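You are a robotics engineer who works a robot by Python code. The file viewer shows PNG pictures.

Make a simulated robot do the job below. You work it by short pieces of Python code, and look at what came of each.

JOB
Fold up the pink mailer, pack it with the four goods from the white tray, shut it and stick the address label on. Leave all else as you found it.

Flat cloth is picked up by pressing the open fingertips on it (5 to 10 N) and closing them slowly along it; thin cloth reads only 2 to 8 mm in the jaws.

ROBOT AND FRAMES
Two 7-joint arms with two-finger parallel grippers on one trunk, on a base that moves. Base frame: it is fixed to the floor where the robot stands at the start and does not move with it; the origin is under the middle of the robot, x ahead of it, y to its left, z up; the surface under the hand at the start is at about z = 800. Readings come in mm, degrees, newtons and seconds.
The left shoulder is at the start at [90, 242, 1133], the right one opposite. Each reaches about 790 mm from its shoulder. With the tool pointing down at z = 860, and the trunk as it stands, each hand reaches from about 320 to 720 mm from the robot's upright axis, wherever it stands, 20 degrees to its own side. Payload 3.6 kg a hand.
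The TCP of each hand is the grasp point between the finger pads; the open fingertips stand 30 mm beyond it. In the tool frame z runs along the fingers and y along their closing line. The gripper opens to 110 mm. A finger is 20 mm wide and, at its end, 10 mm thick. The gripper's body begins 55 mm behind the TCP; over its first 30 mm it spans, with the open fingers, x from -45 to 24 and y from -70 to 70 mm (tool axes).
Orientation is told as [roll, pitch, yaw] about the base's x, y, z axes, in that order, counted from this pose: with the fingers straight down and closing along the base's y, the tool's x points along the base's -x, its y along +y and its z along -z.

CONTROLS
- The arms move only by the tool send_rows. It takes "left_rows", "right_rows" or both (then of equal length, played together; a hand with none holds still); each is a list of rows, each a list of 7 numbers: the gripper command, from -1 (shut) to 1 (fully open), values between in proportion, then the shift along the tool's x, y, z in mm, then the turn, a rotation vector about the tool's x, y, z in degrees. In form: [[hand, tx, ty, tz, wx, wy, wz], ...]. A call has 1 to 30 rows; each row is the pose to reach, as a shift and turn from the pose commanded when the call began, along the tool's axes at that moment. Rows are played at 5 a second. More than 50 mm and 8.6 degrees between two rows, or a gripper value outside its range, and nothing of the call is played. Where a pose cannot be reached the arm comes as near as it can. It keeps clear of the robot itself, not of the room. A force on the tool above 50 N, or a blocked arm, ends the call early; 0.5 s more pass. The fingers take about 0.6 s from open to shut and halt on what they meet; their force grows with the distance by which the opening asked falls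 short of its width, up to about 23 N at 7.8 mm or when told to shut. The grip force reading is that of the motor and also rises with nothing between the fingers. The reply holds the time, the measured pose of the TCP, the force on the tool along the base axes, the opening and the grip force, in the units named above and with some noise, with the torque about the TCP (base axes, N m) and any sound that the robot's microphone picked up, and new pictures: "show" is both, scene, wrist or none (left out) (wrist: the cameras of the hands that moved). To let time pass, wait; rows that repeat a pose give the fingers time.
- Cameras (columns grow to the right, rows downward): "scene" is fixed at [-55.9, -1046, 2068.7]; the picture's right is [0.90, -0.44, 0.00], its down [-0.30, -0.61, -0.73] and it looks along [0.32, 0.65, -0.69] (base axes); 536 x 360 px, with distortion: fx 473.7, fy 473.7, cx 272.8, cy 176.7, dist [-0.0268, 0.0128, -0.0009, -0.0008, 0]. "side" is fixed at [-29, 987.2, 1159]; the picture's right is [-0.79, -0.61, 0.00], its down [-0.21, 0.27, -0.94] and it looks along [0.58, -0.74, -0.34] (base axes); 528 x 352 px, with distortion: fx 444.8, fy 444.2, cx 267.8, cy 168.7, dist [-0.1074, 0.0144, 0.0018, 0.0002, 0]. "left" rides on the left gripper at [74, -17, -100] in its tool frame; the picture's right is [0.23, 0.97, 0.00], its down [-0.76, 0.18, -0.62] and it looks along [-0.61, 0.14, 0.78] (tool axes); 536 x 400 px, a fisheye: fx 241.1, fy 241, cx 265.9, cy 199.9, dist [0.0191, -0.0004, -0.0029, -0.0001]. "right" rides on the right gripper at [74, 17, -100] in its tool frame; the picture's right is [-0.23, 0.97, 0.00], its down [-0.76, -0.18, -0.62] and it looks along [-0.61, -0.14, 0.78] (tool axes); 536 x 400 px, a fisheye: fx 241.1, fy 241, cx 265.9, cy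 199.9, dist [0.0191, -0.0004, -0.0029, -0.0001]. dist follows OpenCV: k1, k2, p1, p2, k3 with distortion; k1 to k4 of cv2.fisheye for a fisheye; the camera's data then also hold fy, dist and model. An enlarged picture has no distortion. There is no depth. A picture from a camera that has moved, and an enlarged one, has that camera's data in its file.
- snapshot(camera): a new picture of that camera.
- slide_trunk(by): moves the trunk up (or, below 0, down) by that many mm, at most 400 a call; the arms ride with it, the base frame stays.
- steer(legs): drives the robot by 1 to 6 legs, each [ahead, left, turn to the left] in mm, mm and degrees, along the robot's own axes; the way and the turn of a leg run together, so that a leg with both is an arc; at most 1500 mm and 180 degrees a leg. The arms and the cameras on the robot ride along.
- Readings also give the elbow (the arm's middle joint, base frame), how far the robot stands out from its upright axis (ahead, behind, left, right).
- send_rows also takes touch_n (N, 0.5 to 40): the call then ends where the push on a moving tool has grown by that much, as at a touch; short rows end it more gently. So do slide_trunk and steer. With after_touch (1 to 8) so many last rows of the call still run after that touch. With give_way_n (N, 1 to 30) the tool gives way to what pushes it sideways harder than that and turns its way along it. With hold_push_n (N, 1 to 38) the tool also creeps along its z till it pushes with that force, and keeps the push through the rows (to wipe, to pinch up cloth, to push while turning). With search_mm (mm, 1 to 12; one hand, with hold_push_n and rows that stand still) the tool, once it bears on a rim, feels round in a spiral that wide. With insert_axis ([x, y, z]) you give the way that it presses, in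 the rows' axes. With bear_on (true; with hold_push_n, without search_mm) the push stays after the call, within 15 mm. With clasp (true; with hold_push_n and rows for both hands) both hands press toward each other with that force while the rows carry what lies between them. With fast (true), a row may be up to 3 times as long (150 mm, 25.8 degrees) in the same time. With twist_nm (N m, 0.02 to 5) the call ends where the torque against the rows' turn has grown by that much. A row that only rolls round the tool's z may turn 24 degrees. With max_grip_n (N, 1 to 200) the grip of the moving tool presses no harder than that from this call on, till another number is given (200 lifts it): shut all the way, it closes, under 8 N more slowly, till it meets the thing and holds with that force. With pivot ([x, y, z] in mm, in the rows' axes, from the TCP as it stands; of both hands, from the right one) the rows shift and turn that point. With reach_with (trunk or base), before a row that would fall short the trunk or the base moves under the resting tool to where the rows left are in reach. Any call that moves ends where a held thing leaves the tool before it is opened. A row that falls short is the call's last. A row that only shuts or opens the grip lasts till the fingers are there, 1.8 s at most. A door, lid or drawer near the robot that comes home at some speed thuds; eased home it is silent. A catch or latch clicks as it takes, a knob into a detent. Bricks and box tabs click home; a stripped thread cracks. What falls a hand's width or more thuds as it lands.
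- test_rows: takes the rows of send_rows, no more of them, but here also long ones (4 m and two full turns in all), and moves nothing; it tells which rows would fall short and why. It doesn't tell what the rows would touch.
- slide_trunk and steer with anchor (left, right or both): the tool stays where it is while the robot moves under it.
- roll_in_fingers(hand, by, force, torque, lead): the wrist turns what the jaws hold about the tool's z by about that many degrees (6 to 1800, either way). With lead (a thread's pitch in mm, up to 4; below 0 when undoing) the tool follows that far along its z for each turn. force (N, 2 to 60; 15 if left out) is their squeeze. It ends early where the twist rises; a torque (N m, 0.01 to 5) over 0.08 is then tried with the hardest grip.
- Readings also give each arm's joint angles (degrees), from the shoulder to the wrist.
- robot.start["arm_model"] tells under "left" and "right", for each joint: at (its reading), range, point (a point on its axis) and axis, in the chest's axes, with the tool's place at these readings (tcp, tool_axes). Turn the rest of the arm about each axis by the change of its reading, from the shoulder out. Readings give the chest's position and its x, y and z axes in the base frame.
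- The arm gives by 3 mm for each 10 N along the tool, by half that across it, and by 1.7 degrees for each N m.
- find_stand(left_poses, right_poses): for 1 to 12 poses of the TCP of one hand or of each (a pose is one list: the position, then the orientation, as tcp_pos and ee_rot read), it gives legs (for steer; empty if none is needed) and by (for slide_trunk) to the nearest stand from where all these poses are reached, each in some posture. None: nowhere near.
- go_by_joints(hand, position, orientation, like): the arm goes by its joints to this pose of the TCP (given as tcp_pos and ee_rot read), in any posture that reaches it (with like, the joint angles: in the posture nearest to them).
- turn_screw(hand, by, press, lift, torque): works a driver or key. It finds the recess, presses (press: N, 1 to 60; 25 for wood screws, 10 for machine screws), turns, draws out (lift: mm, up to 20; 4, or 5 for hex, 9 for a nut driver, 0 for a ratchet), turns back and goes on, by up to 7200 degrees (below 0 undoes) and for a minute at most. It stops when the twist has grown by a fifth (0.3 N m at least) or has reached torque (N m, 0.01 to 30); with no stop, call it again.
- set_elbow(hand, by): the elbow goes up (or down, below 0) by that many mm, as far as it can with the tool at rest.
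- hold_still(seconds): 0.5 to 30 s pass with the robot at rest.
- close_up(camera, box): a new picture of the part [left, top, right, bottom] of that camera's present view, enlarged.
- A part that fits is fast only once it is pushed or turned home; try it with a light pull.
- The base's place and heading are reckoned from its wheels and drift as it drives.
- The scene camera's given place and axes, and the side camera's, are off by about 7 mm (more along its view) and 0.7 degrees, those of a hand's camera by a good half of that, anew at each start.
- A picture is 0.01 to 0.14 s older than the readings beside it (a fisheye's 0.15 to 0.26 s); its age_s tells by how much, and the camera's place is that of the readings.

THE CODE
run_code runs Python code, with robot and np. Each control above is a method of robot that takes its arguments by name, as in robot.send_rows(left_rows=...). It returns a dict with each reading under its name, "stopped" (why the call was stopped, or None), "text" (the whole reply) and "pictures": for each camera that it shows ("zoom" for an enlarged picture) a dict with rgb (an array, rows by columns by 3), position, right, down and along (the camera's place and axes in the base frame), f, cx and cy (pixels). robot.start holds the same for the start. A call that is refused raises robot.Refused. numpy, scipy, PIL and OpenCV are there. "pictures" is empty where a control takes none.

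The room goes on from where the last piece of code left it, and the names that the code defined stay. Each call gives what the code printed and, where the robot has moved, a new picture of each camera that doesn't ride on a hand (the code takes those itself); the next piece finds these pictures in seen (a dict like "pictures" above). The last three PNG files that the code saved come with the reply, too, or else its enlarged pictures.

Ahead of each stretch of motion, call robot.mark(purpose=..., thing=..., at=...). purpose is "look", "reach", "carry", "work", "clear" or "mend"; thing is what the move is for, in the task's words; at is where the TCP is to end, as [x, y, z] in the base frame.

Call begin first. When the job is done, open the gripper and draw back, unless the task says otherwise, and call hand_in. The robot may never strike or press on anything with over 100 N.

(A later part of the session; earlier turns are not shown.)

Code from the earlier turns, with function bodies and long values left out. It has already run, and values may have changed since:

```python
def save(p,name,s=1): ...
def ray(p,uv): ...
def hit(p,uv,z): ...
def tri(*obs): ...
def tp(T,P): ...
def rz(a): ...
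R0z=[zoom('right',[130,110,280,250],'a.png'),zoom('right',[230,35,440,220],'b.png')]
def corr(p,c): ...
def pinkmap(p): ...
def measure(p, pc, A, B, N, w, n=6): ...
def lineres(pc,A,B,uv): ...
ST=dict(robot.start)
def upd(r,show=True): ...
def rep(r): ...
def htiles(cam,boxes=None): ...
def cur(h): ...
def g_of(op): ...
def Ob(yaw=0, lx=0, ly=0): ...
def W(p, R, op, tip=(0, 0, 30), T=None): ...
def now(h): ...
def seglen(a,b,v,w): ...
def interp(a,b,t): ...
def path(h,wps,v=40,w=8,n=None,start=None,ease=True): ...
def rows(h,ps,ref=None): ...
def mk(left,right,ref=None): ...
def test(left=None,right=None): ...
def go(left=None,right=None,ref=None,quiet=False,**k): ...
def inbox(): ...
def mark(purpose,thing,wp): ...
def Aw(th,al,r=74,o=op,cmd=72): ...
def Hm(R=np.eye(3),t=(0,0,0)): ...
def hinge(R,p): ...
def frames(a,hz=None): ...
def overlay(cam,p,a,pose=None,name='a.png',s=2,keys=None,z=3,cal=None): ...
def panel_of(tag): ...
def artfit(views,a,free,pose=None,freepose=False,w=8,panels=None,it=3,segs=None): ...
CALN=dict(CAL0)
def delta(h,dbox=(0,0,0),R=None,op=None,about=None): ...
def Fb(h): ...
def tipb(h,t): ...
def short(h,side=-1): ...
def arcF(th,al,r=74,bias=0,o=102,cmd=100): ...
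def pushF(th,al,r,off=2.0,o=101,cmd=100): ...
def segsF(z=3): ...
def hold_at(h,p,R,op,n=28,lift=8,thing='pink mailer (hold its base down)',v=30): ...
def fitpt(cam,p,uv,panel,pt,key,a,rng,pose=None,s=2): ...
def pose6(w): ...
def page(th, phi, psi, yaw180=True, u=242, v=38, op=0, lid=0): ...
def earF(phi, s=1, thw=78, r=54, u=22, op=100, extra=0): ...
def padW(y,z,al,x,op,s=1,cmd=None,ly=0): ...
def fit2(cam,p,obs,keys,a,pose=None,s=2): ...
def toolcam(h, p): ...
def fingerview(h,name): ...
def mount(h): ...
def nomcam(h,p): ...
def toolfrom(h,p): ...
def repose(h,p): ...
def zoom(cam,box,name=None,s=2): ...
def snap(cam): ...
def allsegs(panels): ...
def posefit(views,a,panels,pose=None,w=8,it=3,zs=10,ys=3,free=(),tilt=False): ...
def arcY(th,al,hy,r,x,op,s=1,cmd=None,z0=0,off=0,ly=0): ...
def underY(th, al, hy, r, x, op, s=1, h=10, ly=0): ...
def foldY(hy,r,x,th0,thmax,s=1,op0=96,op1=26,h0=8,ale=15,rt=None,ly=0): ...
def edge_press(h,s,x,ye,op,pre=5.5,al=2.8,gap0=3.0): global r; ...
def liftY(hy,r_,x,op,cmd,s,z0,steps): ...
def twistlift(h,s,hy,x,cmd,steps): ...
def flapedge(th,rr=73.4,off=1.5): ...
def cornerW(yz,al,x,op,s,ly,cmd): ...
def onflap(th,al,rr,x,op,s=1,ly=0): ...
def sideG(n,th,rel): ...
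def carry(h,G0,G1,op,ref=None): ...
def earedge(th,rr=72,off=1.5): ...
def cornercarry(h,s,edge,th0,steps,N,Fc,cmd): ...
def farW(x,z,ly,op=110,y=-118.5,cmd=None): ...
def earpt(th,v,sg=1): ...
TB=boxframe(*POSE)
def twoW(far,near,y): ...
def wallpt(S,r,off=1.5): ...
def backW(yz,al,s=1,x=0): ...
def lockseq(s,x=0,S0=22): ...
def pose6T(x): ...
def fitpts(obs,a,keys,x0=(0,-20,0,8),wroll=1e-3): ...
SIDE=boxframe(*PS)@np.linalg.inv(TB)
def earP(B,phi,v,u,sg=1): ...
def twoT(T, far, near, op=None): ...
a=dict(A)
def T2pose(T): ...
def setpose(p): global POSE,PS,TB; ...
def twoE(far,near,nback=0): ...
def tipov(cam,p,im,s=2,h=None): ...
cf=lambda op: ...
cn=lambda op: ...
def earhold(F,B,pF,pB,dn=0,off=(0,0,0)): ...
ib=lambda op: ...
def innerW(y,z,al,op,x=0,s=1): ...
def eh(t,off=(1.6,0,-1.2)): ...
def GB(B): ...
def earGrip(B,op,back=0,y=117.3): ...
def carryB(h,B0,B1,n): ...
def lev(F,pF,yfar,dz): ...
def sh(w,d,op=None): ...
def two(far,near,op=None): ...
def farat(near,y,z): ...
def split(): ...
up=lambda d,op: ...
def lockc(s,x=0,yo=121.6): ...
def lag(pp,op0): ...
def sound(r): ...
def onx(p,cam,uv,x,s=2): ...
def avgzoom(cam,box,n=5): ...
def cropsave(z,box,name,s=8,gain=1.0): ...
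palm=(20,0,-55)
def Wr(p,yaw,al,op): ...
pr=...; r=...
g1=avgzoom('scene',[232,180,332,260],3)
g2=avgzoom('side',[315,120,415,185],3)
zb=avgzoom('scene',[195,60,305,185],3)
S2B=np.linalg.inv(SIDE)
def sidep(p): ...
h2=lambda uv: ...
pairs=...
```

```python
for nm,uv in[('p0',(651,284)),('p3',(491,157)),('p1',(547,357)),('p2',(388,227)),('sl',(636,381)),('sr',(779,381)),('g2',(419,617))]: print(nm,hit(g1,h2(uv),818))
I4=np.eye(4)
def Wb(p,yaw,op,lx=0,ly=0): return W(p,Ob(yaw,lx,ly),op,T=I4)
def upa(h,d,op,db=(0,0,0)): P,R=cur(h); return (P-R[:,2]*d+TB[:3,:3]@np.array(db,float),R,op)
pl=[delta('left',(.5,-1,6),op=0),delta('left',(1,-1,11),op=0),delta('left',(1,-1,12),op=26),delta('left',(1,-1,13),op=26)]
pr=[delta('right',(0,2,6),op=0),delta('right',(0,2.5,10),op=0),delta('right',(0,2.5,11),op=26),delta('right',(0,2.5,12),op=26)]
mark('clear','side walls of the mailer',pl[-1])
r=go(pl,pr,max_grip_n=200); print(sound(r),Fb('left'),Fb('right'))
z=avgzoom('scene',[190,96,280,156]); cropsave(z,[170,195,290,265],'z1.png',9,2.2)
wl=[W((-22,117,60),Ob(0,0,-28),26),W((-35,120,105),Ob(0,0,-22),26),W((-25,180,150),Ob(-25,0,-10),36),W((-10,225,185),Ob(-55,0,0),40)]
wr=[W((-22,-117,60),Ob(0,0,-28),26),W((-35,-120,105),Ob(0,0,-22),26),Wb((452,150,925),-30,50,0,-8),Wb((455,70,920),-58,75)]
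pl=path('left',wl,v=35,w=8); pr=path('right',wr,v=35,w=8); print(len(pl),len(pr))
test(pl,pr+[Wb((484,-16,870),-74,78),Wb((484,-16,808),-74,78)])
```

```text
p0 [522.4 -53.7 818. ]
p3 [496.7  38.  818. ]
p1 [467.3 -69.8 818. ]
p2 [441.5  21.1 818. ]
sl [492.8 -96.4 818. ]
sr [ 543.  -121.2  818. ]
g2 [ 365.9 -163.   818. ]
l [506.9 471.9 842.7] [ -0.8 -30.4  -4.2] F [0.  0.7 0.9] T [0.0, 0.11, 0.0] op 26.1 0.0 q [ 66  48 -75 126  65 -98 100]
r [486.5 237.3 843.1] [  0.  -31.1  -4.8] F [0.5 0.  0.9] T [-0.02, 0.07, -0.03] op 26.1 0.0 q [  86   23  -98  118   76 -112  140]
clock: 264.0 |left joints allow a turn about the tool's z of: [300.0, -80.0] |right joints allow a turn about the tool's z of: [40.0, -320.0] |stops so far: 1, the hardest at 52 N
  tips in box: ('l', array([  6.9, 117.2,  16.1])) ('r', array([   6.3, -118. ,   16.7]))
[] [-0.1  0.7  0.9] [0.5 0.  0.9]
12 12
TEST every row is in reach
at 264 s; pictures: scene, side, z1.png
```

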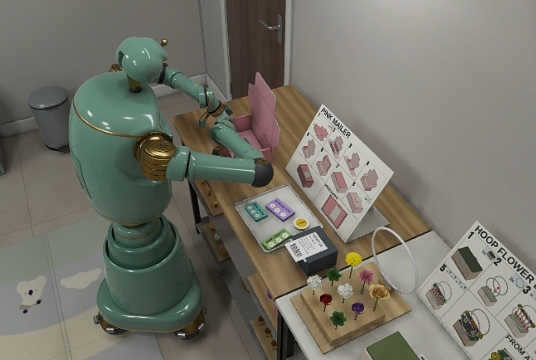

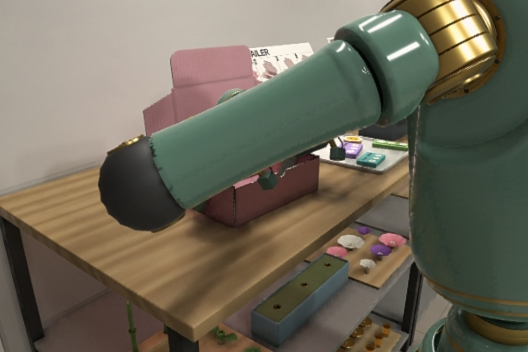

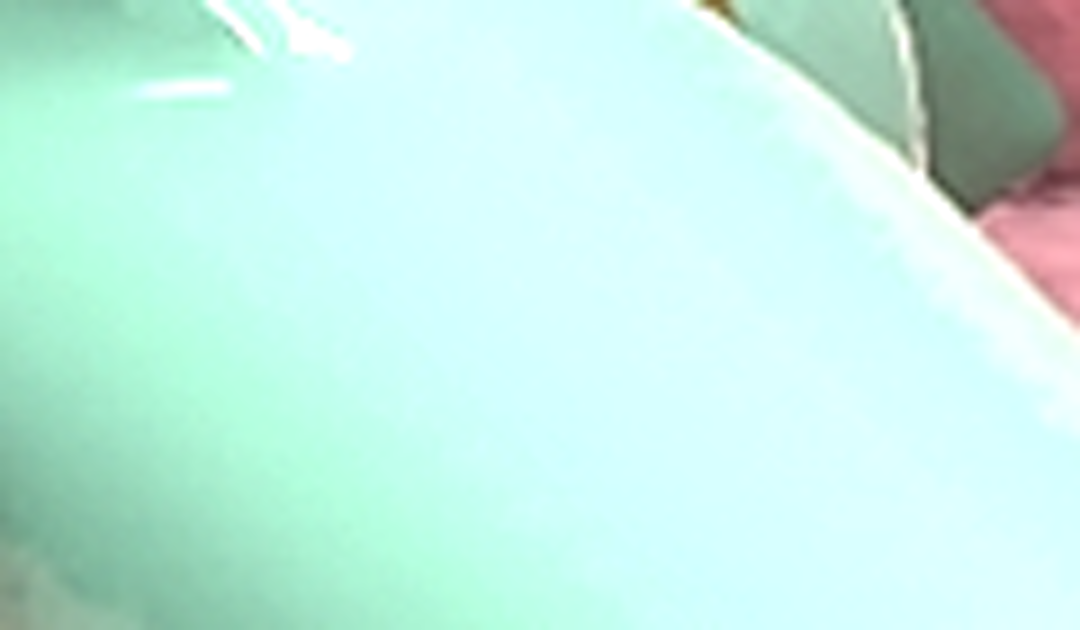

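```python
mark('reach','silk petals box',Wb((484,-16,808),-74,78))
r=go(pl,pr); print(sound(r))
V1=zoom('right',[130,130,400,330],'v1.png',2)
pl2=snap('left'); save(pl2,'l0.png',2)
z=avgzoom('scene',[200,95,300,185],3); save(z,'z1.png',2)
```

```text
l [ 514.1  578.7 1015.7] [  0.1   0.4 -59.6] F [ 0.4  0.3 -0.5] T [0.02, 0.01, -0.02] op 40.2 0.1 q [  96   54  -69  106  142 -136   43]
r [454.1  72.  949. ] [  0.1   0.1 -58.2] F [-0.1 -0.3 -0.4] T [-0.01, 0.04, -0.02] op 74.7 0.1 q [ 106   55  -93  123  126 -108  160]
clock: 267.6 |left joints allow a turn about the tool's z of: [230.0, -170.0] |right joints allow a turn about the tool's z of: [20.0, -360.0] |stops so far: 1, the hardest at 52 N
  tips in box: ('l', array([-10.1, 224.7, 185. ])) ('r', array([ -27.8, -285.3,  118.3]))
[]
at 268 s; pictures: scene, side, v1.png, l0.png, z1.png
```

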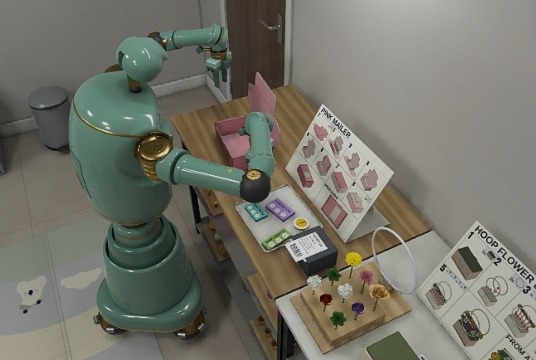

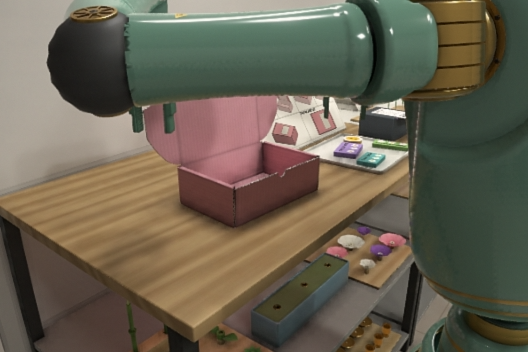

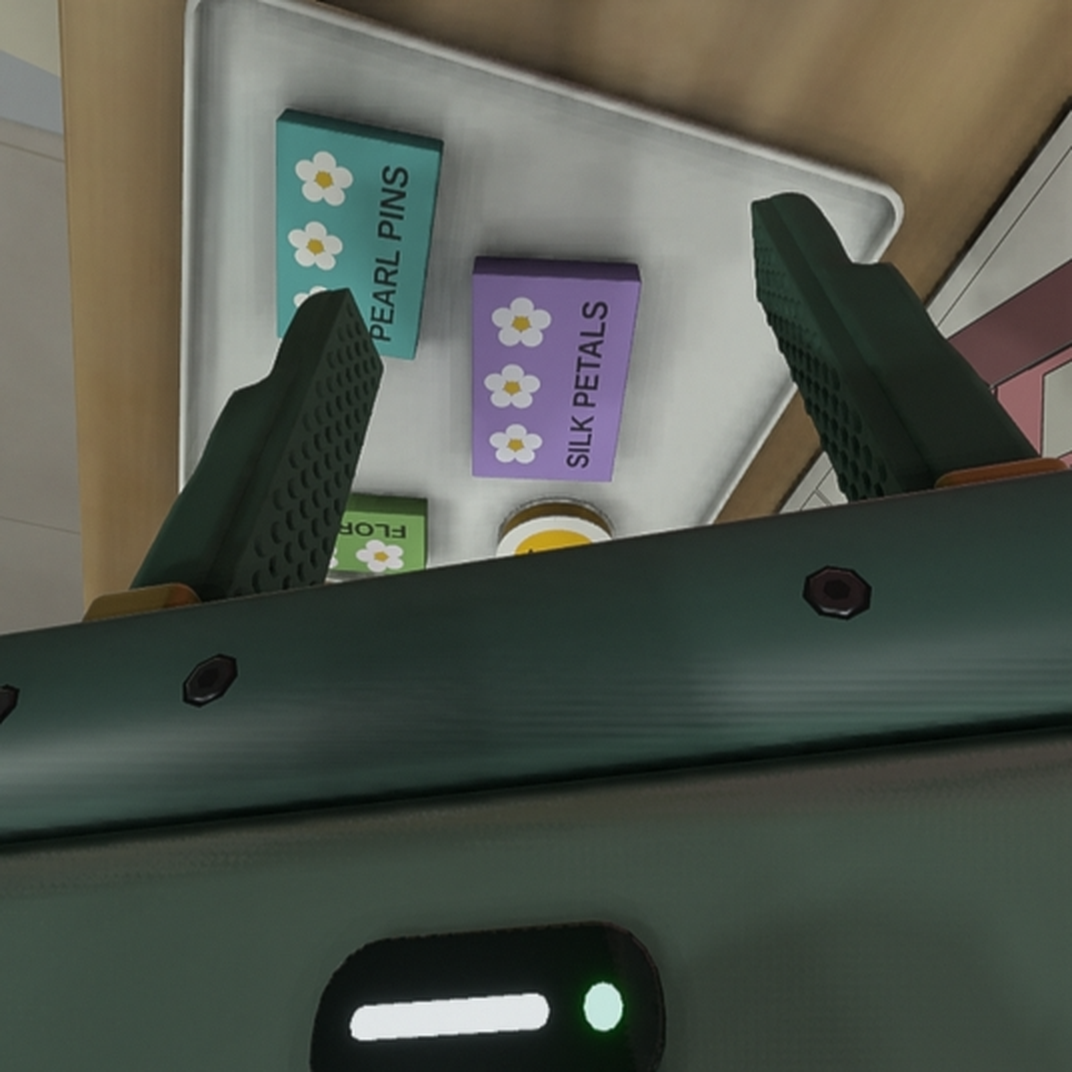

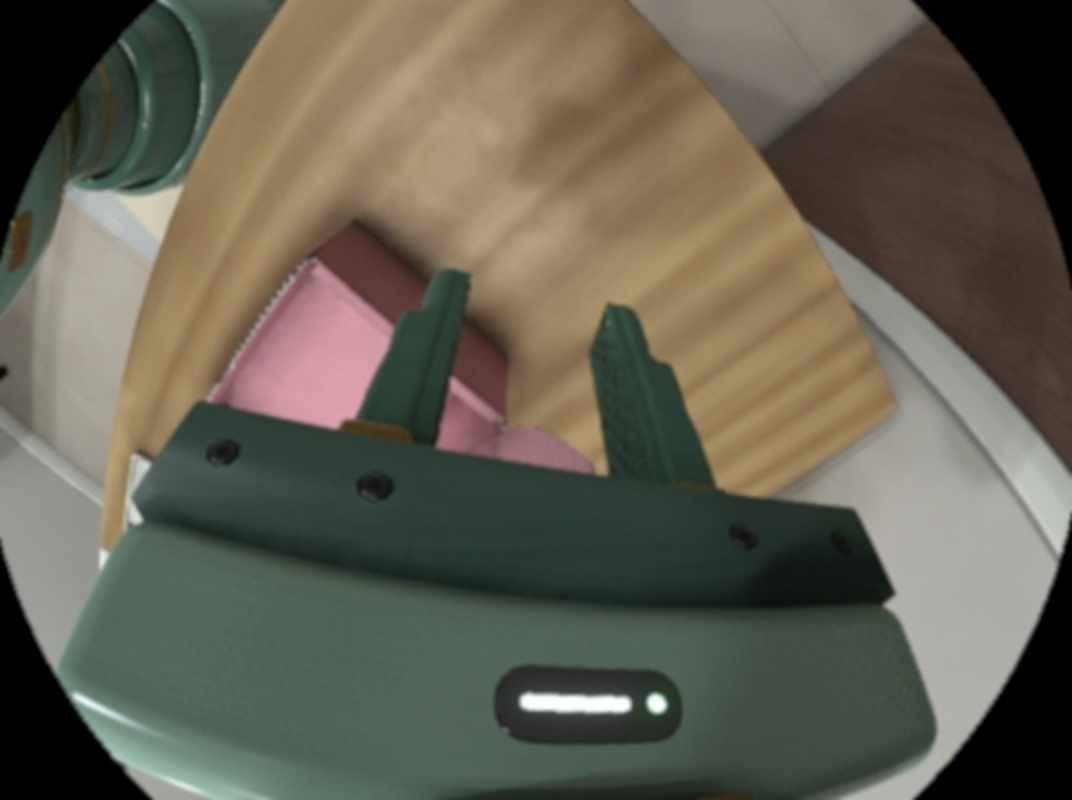

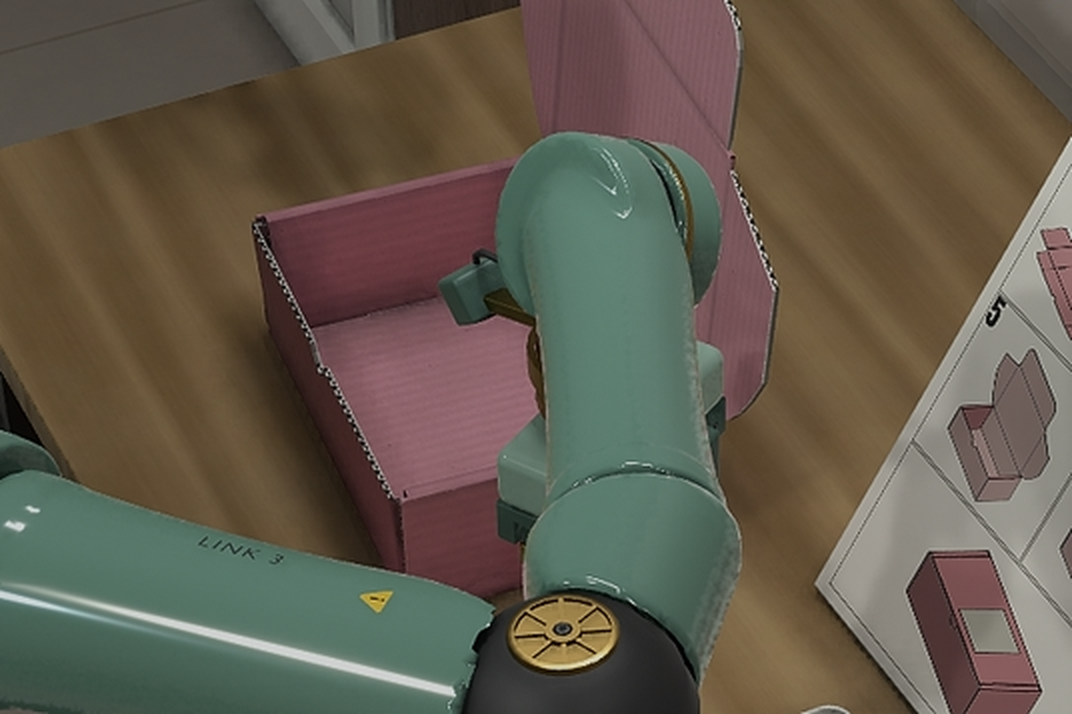

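```python
v1=corr(V1,CALN['right'])
pp={'p0':(611,481),'p1':(472,476),'p2':(474,273),'p3':(640,280)}; ps={'p0':(651,284),'p1':(547,357),'p2':(388,227),'p3':(491,157)}
def dims(X): return np.round([np.linalg.norm(X[i]-X[(i+1)%4]) for i in range(4)],1)
for z in(812,815,818):
    X=[hit(v1,h2(pp[k]),z) for k in pp]; Y=[hit(g1,h2(ps[k]),z) for k in pp]; print(z,dims(X),dims(Y),np.mean(X,0),np.mean(Y,0))
for k,u in [('p1',(499,268)),('p2',(426,374))]: print(k,*tri((v1,h2(pp[k])),(sidep(g2),h2(u))))
for k,u1,u2 in [('t2',(277,120),(638,472)),('t3',(441,152),(431,435)),('t0',(414,358),(548,348))]: print(k,*tri((v1,h2(u1)),(sidep(g2),h2(u2))))
def height(p,top,bot,z):
    X=hit(p,h2(top),z); o,d=ray(p,h2(bot)); t=((X-o)[:2]@d[:2])/(d[:2]@d[:2]); return z-(o+t*d)[2]
print('h',height(v1,(474,273),(477,256),815),height(v1,(640,280),(637,264),815),height(v1,(277,120),(286,109),814),height(v1,(441,152),(442,141),814),height(sidep(g2),(426,374),(425,423),818),height(sidep(g2),(638,472),(637,517),817),height(sidep(g2),(598,260),(597,301),817))
```

```text
812 [59.3 97.  57.8 97.1] [57.7 95.  58.  95.7] [488.3 -26.8 812. ] [484.5 -11.1 812. ]
815 [58.6 95.8 57.1 95.9] [57.6 94.8 57.9 95.5] [487.6 -24.7 815. ] [483.2 -13.6 815. ]
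818 [57.8 94.5 56.4 94.7] [57.4 94.6 57.8 95.2] [486.8 -22.6 818. ] [482.  -16.1 818. ]
p1 [472.2 -71.6 821.4] [1.5, 1.5]
p2 [447.5  16.8 819.9] [0.8, 0.8]
t2 [378.6  46.2 818. ] [0.8, 0.8]
t3 [427.2  52.6 818.2] [1.0, 1.0]
t0 [436.1 -24.7 818.4] [0.6, 0.6]
h 12.494793506828955 11.509738430574544 10.453398765812153 9.104932718578539 12.451608599489418 10.828895001304659 11.187151023928209
at 268 s; pictures: none, as the robot has not moved
```

```python
X=np.array([hit(v1,h2(pp[k]),818.5) for k in pp]); cP=X.mean(0); d=(X[2]-X[1])+(X[3]-X[0]); yP=np.degrees(np.arctan2(d[1],d[0]))-180; print(cP,yP)
g=Wb((cP[0],cP[1],809),yP,68)
pr=path('right',[Wb((cP[0]-4,cP[1]+12,862),yP+2,70),Wb((cP[0],cP[1],835),yP,68),g],v=26,w=7)
mark('reach','silk petals box',g)
r=go(None,pr); print(ST['right_ft_force'])
V2_=zoom('right',[130,100,400,330],'v2.png',2)
```

```text
[486.7 -22.2 818.5] -74.45261630580174
l [ 513.6  578.9 1016.2] [  0.    0.3 -59.5] F [-0.1  0.3 -0.4] T [-0.02, -0.02, 0.0] op 40.2 0.0 q [  97   54  -69  106  142 -136   43]
r [486.5 -25.  841. ] [ -0.6  -0.1 -74.2] F [ 0.4  0.4 -0.3] T [-0.01, 0.05, 0.03] op 68.3 0.1 q [ 89  63 -92 110 108 -95 150]
clock: 269.8 |right joints allow a turn about the tool's z of: [20.0, -320.0] |stops so far: 1, the hardest at 52 N
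  tips in box: ('l', array([-10.6, 224.8, 185.5])) ('r', array([  12.3, -379.5,   10.3]))
[0.4, 0.4, -0.3]
at 270 s; pictures: scene, side, v2.png
```

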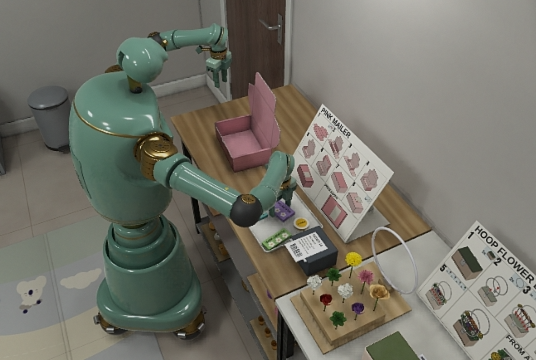

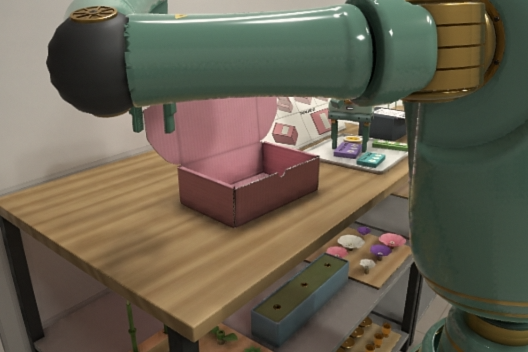

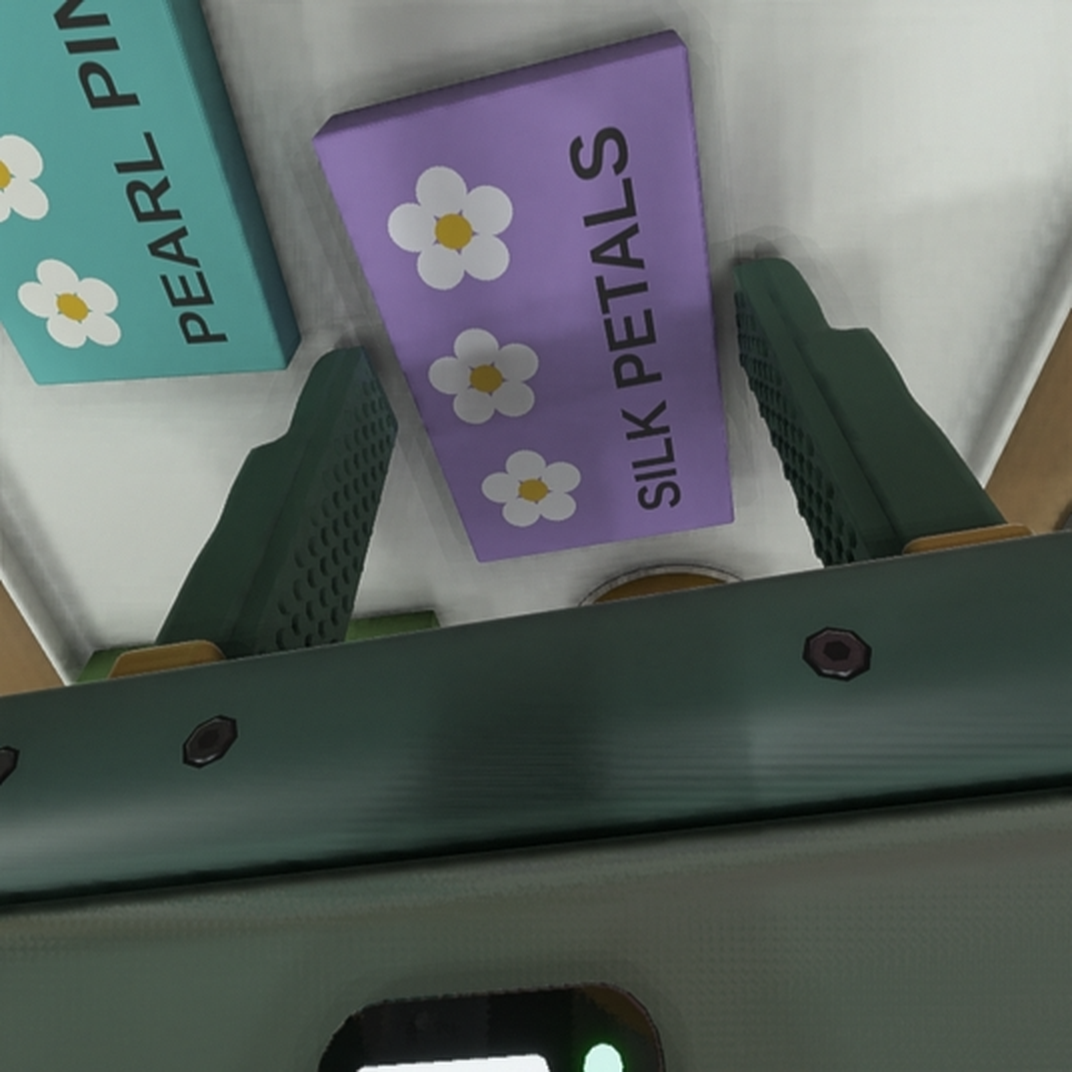

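```python
v2=corr(V2_,CALN['right'])
p2={'p0':(733,521),'p1':(478,561),'p2':(313,139),'p3':(686,46)}
X=[]
for k in pp: q=tri((v1,h2(pp[k])),(v2,h2(p2[k]))); print(k,*q); X.append(q[0])
for z in(814,817,820): print(z,dims([hit(v2,h2(p2[k]),z) for k in pp]))
print(tri((v1,h2((414,358))),(v2,h2((286,369)))))
```

```text
p0 [524.  -53.7 825.9] [0.3, 0.3]
p1 [471.8 -76.6 817.7] [0.3, 0.3]
p2 [446.9  14.  816.5] [0.5, 0.5]
p3 [502.6  28.6 813.5] [0.0, 0.0]
814 [59.3 97.1 58.9 97.1]
817 [57.9 94.8 57.5 94.8]
820 [56.5 92.5 56.1 92.5]
(array([435.6, -28.4, 815.3]), [0.8, 0.8])
at 270 s; pictures: none, as the robot has not moved
```

```python
P,R=cur('right')
def grip(h,dz,op0,n=3,**k):
    P,R=cur(h); P=P+[0,0,dz]; pp_=[(P,R,op0)]+[(P,R,0)]*n
    return go(**{h:pp_},**k)
r=grip('right',-2.5,63,3,max_grip_n=14)
if 50<ST['right_opening']<60:
    P,R=cur('right'); end=W((5,50,13),Ob(),0)
    pr=path('right',[(P+[0,0,30],R,0),Wb((482,30,900),-52,0),Wb((490,165,912),-12,0),W((2,-55,108),Ob(),0),W((5,25,80),Ob(),0),W((5,50,40),Ob(),0),end],v=38,w=8); print(len(pr))
    mark('carry','silk petals box',W((5,50,6),Ob(),0))
    r=go(None,pr); print(ST['right_ft_force'],r['stopped'])
    pr_=zoom('right',[100,20,440,300]); im=overlay('right',pr_,dict(a,SR=90,SpR=90,IR=90,SpL=90,IL=90,B=86,F=88),None,'a.png',2,keys=['F','B','IL','IR'],z=0)
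```

```text
l [ 513.7  578.9 1016.1] [  0.    0.3 -59.5] F [-0.6  0.2 -0.7] T [0.03, -0.01, 0.0] op 40.2 0.1 q [  97   54  -69  106  142 -136   43]
r [486.1 -24.8 837.7] [ -0.2  -0.3 -74.3] F [ 0.8 -1.   0.2] T [-0.04, -0.03, 0.02] op 56.3 12.3 q [ 89  63 -92 110 107 -94 150]
clock: 271.2 |right joints allow a turn about the tool's z of: [20.0, -320.0] |stops so far: 1, the hardest at 52 N
  tips in box: ('l', array([-10.5, 224.8, 185.4])) ('r', array([  12.1, -379.4,    7. ]))
18
l [ 513.7  579.1 1016. ] [  0.    0.3 -59.5] F [-0.4  0.1  0.2] T [-0.01, 0.0, 0.0] op 40.2 0.1 q [  96   54  -69  106  142 -136   43]
r [515.  401.9 844.7] [ 0.2  0.  -4.7] F [ 0.   0.5 -0.4] T [-0.01, 0.01, 0.01] op 56.3 12.4 q [  88  -10  -90   64  109 -104  112]
clock: 275.9 |right joints allow a turn about the tool's z of: [70.0, -280.0] |stops so far: 1, the hardest at 52 N
  tips in box: ('l', array([-10.5, 225. , 185.3])) ('r', array([ 5.6, 48.5, 14. ]))
[0.0, 0.5, -0.4] None
at 276 s; pictures: scene, side, a.png
```

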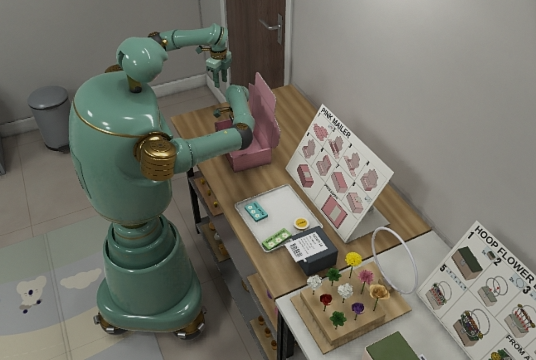

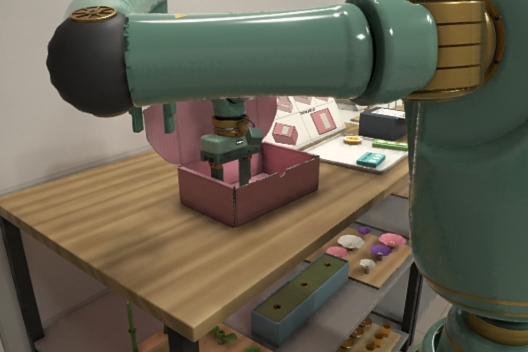

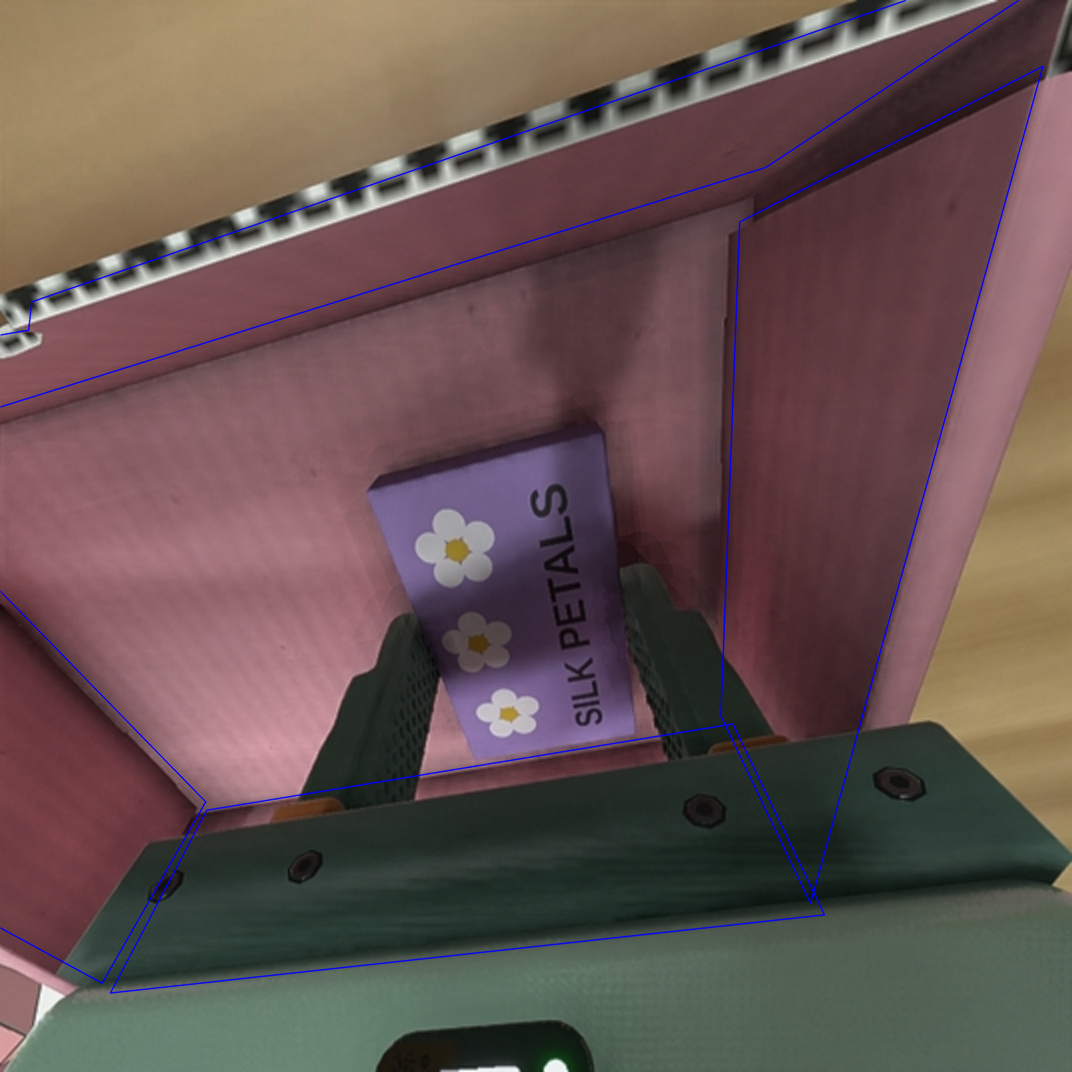

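```python
pr=[delta('right',(0,1,-z)) for z in(3,6,8,10)]
r=go(None,pr,touch_n=2.5); zrel=tipb('right',(0,0,30)); print(Fb('right'))
Xt=np.array([hit(v1,h2(u),815.3) for u in[(277,120),(441,152),(414,358)]]); cT=(Xt[0]+Xt[2])/2; d1=Xt[1]-Xt[2]; d2=Xt[1]-Xt[0]
yT=(np.degrees(np.arctan2(d1[1],d1[0]))*2+np.degrees(np.arctan2(d2[1],d2[0]))+90)/3-180; print(cT,yT,np.linalg.norm(d1),np.linalg.norm(d2))
g=Wb((cT[0],cT[1],807.5),yT,62)
o=[delta('right',(0,0,.5),op=66),delta('right',(0,0,1.5),op=66)]
pr=o+path('right',[W((5,48,45),Ob(),66),W((0,10,88),Ob(),66),W((-15,-90,102),Ob(-8),66),Wb((440,120,895),-52,64),Wb((cT[0]+3,cT[1]+15,855),yT+5,62),Wb((cT[0],cT[1],832),yT,62),g],v=38,w=8,start=o[-1]); print(len(pr))
t=test(None,pr)
```

```text
l [ 511.9  578.8 1013.9] [  0.2   0.2 -59.6] F [ 0.1 -0.1  0.1] T [0.01, -0.01, -0.05] op 40.2 0.0 q [  96   55  -69  107  142 -136   43]
r [514.9 404.7 837.2] [ 0.2  0.  -4.7] F [ 0.3 -0.3 -1.3] T [0.02, 0.02, 0.0] op 56.5 12.8 q [  88  -10  -90   63  108 -104  111]
clock: 277.2 |right joints allow a turn about the tool's z of: [70.0, -280.0] |stops so far: 1, the hardest at 52 N |stopped in row 4 (right hand): the force on the tool changed by as much as was asked; the commanded pose now lies on the row's line, as far along as the tool got
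  tips in box: ('l', array([-12.2, 224.6, 183.2])) ('r', array([ 5.2, 51.3,  6.5]))
[ 0.3 -0.3 -1.3]
[406.5   8.6 815.3] -83.00179218995571 78.84073044132548 49.38881450737132
18
TEST every row is in reach
at 277 s; pictures: scene, side
```

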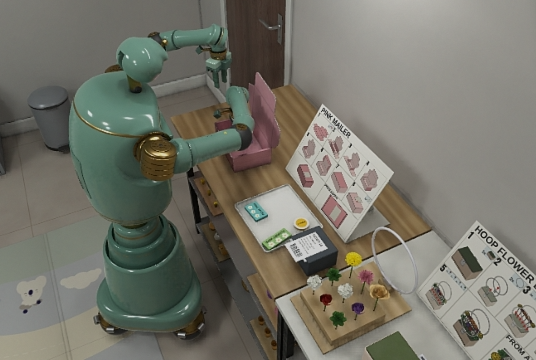

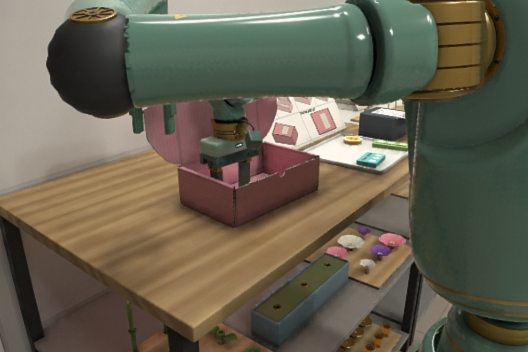

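```python
mark('reach','pearl pins box',g)
r=go(None,pr); print(ST['right_ft_force'])
V3=zoom('right',[130,100,400,330],'v3.png',2)
```

```text
l [ 511.4  578.8 1014.3] [  0.2   0.3 -59.6] F [-0.8  0.1  0.6] T [0.0, 0.06, 0.0] op 40.2 0.0 q [  96   55  -69  107  142 -136   43]
r [405.7   9.9 839.9] [  0.    0.  -83.2] F [ 0.1 -0.3  0.4] T [-0.02, 0.03, -0.01] op 61.7 0.1 q [  92   68 -100  129  101  -92  173]
clock: 281.9 |right joints allow a turn about the tool's z of: [0.0, -340.0] |stops so far: 1, the hardest at 52 N
  tips in box: ('l', array([-12.7, 224.6, 183.6])) ('r', array([ -70.9, -351.3,    9.2]))
[0.1, -0.3, 0.4]
at 282 s; pictures: scene, side, v3.png
```

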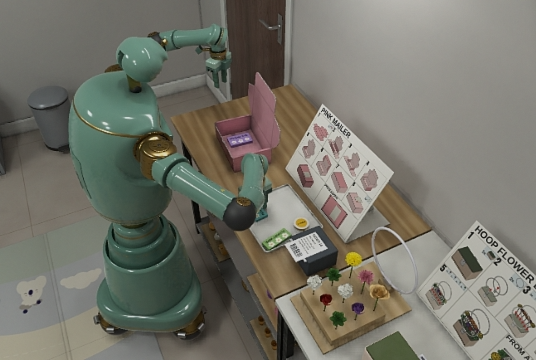

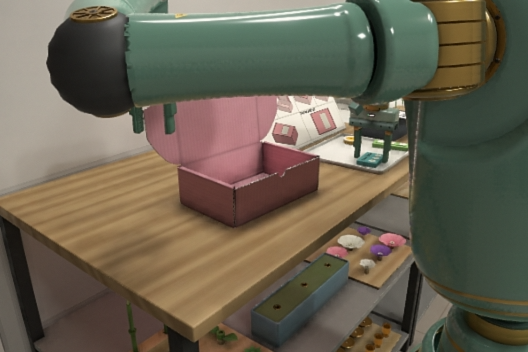

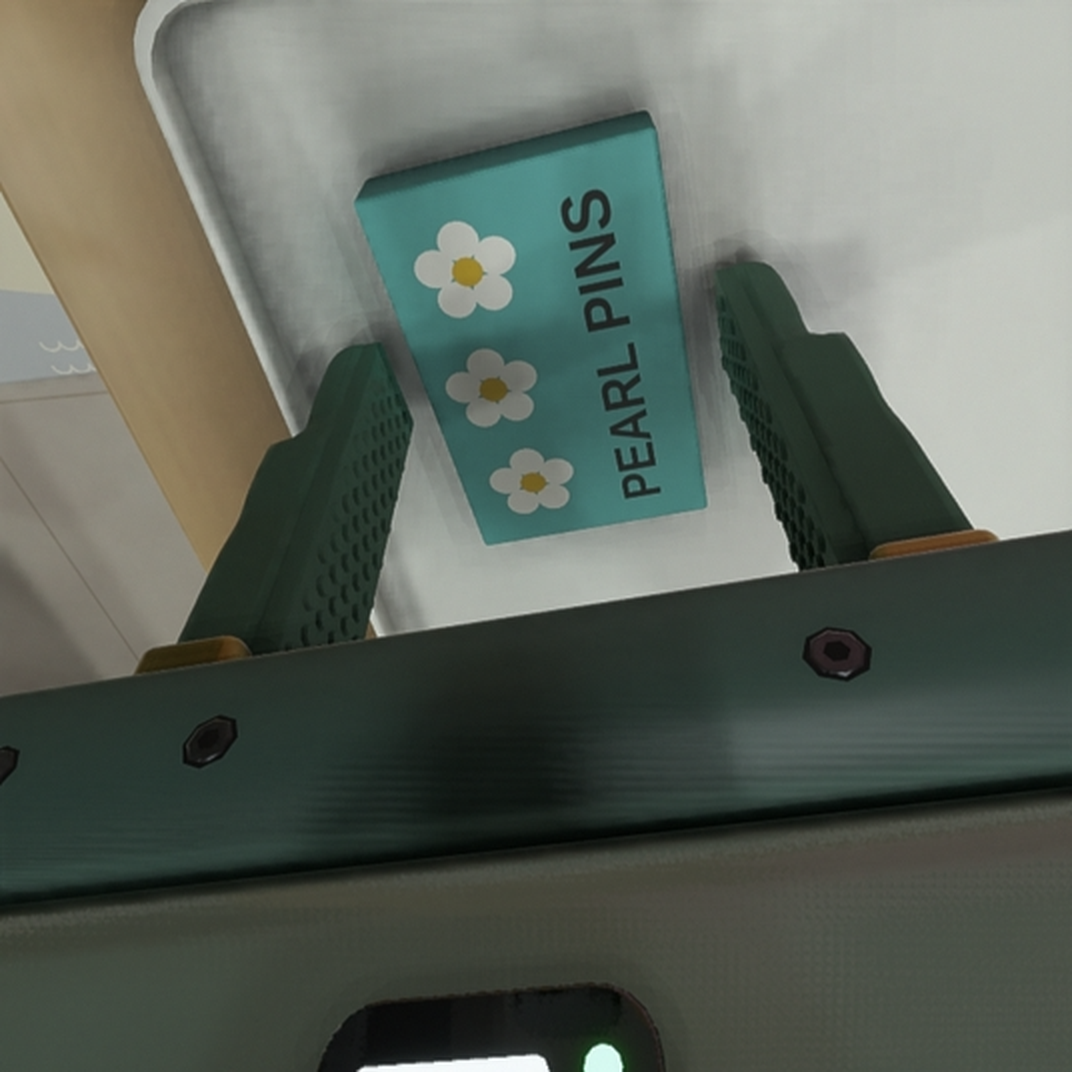

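```python
r=grip('right',-1.2,56,3)
zg=cur('right')[0][2]-30; print(zg)
if 43<ST['right_opening']<53:
    P,R=cur('right'); end=W((5,51,15+zg-804.4+0.3),Ob(),0)
    pr=path('right',[(P+[0,0,30],R,0),Wb((425,60,900),-60,0),Wb((470,175,912),-15,0),W((0,-55,108),Ob(),0),W((5,28,84),Ob(),0),W((5,51,48),Ob(),0),end],v=38,w=8)+[end]; print(len(pr))
    mark('carry','pearl pins box',end)
    r=go(None,pr); print(ST['right_ft_force'],r['stopped'])
    pr_=zoom('right',[100,20,440,300],'a.png',2)
for k,u1,u2 in [('g0',(427,511),(598,260))]: print(k,*tri((v1,h2(u1)),(sidep(g2),h2(u2))),hit(v1,h2(u1),815.5))
G=np.array([hit(g1,h2(u),815.5) for u in[(555,426),(621,486),(419,617),(356,555)]]); print(G,dims(G))
T_=np.array([hit(g1,h2(u),815.3) for u in[(302,187),(409,306),(304,361),(200,238)]]); print(T_.mean(0),cT, np.mean([hit(g1,h2(ps[k]),817) for k in ps],0),np.mean([hit(v2,h2(p2[k]),817) for k in p2],0))
```

```text
l [ 511.4  578.9 1014.3] [  0.2   0.3 -59.6] F [ 0.6 -0.4  1.1] T [-0.02, 0.01, 0.02] op 40.2 0.1 q [  96   55  -69  107  142 -136   43]
r [404.1  10.4 838.8] [  0.    0.1 -83.2] F [0.9 0.7 2. ] T [0.01, 0.0, 0.01] op 49.1 12.4 q [  92   68 -100  129  101  -92  173]
clock: 283.6 |right joints allow a turn about the tool's z of: [0.0, -340.0] |stops so far: 1, the hardest at 52 N
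  tips in box: ('l', array([-12.7, 224.7, 183.6])) ('r', array([ -72.5, -350.9,    8.1]))
808.8
19
l [ 511.9  578.9 1014.6] [  0.2   0.4 -59.7] F [ 0.3  1.1 -0.3] T [-0.03, -0.03, -0.01] op 40.2 0.1 q [  96   55  -69  107  142 -136   43]
r [514.3 405.  851.2] [ 0.1  0.  -4.4] F [1.  0.  7.6] T [-0.05, 0.06, -0.03] op 49.1 12.5 q [  90  -10  -90   63  110 -104  111]
clock: 287.6 |right joints allow a turn about the tool's z of: [70.0, -280.0] |stops so far: 1, the hardest at 52 N
  tips in box: ('l', array([-12.2, 224.8, 183.9])) ('r', array([ 4.6, 51.5, 20.5]))
[1.0, 0.0, 7.6] None
g0 [ 459.2 -100.5  819.1] [0.6, 0.6] [ 459.2 -104.9  815.5]
[[ 454.8 -100.9  815.5]
 [ 463.7 -138.9  815.5]
 [ 366.7 -161.3  815.5]
 [ 358.2 -124.3  815.5]] [39.  99.5 37.9 99.3]
[401.3  16.2 815.3] [406.5   8.6 815.3] [482.4 -15.3 817. ] [487.  -24.2 817. ]
at 288 s; pictures: scene, side, a.png
```

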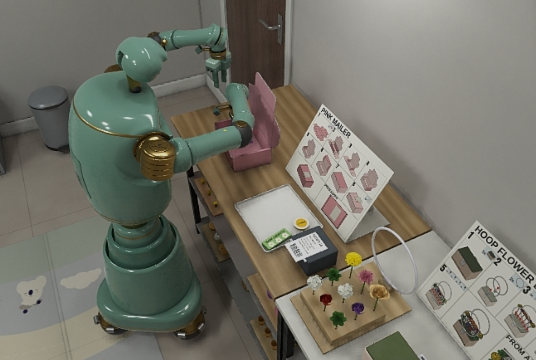

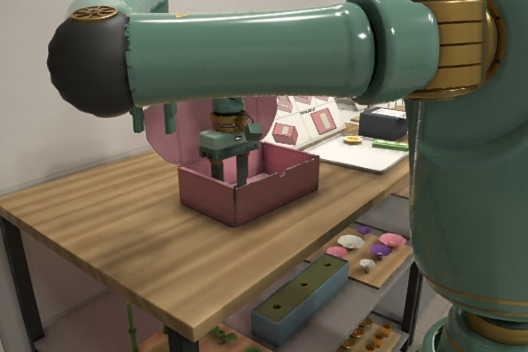

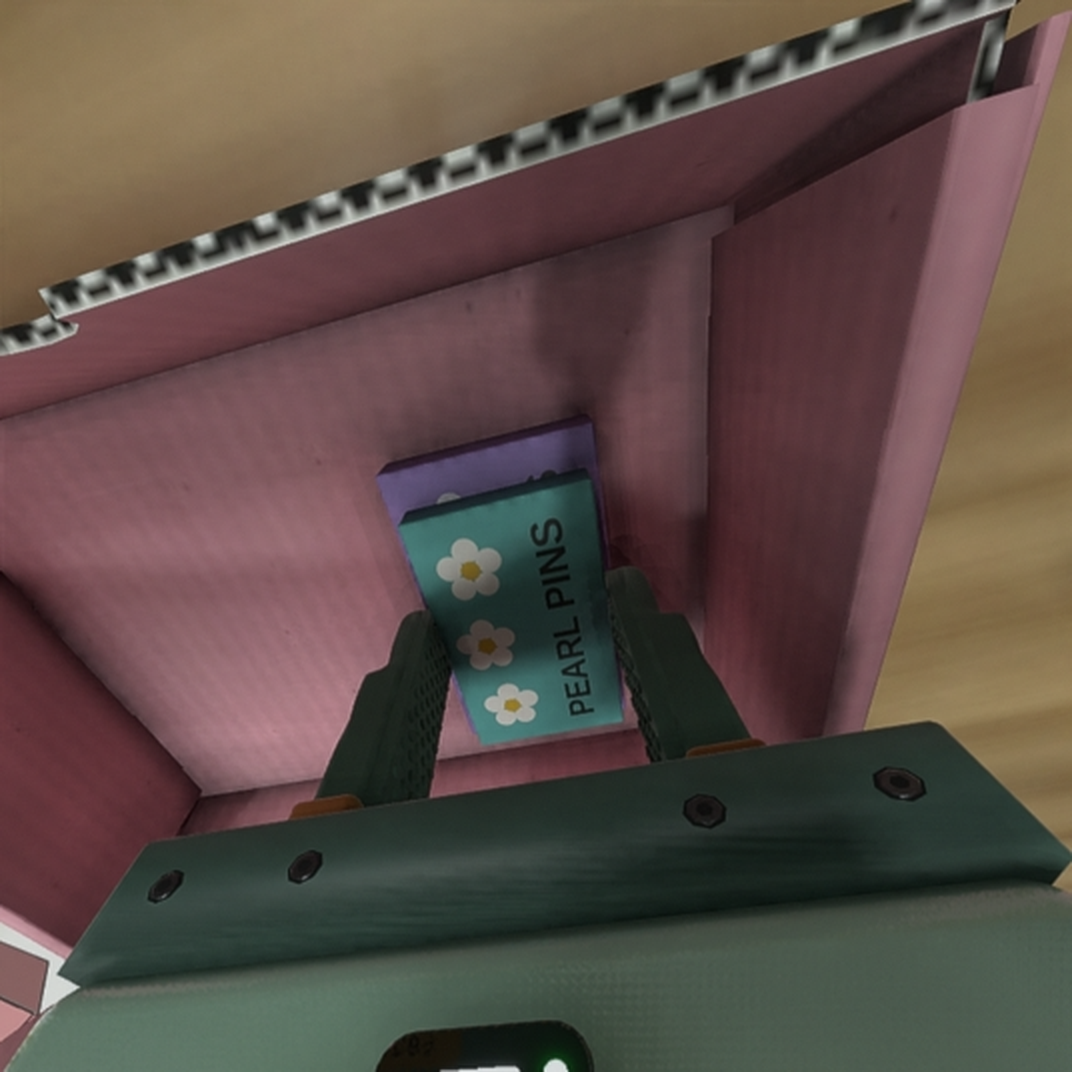

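```python
off=np.array([5,-8,0]); cG=G.mean(0)+off; yG=12.8
print(cG,[hit(g1,h2(u),813)+off for u in[(410,634),(560,576),(610,557)]],[hit(g1,h2(u),880)+off for u in[(612,500),(865,405),(557,573)]])
o=[delta('right',(0,0,2.5),op=0),delta('right',(0,0,3),op=60),delta('right',(0,0,4),op=60)]
hov=Wb((cG[0]-3,cG[1]+8,850),yG,54)
pr=o+path('right',[W((5,48,50),Ob(),60),W((0,10,90),Ob(),60),W((-10,-90,102),Ob(2),58),Wb((440,60,900),8,54),Wb((cG[0]-3,cG[1]+40,880),yG,54),hov],v=42,w=8,start=o[-1]); print(len(pr))
mark('reach','florist wire box',Wb((cG[0],cG[1],807.5),yG,52))
r=go(None,pr)
V4=zoom('right',[130,100,400,330],'v4.png',2)
```

```text
[ 415.9 -139.4  815.5] [array([ 366.1, -173.1,  813. ]), array([ 428.6, -173.6,  813. ]), array([ 449.7, -173.9,  813. ])] [array([ 435.9, -197.9,  880. ]), array([ 541. , -199.4,  880. ]), array([ 402.7, -218.9,  880. ])]
19
l [ 512.9  578.4 1014.1] [  0.    0.4 -59.5] F [0.9 0.1 0.1] T [-0.01, 0.04, 0.02] op 40.2 0.1 q [  96   55  -69  107  142 -136   43]
r [ 411.6 -132.   879.4] [-0.4  0.3 12.4] F [-0.8  0.1  0.8] T [-0.01, -0.01, 0.01] op 54.3 0.1 q [ 79  87 -78 119 112 -97  49]
clock: 292.2 |right joints allow a turn about the tool's z of: [120.0, -220.0] |stops so far: 1, the hardest at 52 N
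  tips in box: ('l', array([-11.3, 224.3, 183.4])) ('r', array([ -53.3, -492.5,   48.7]))
at 292 s; pictures: scene, side, v4.png
```

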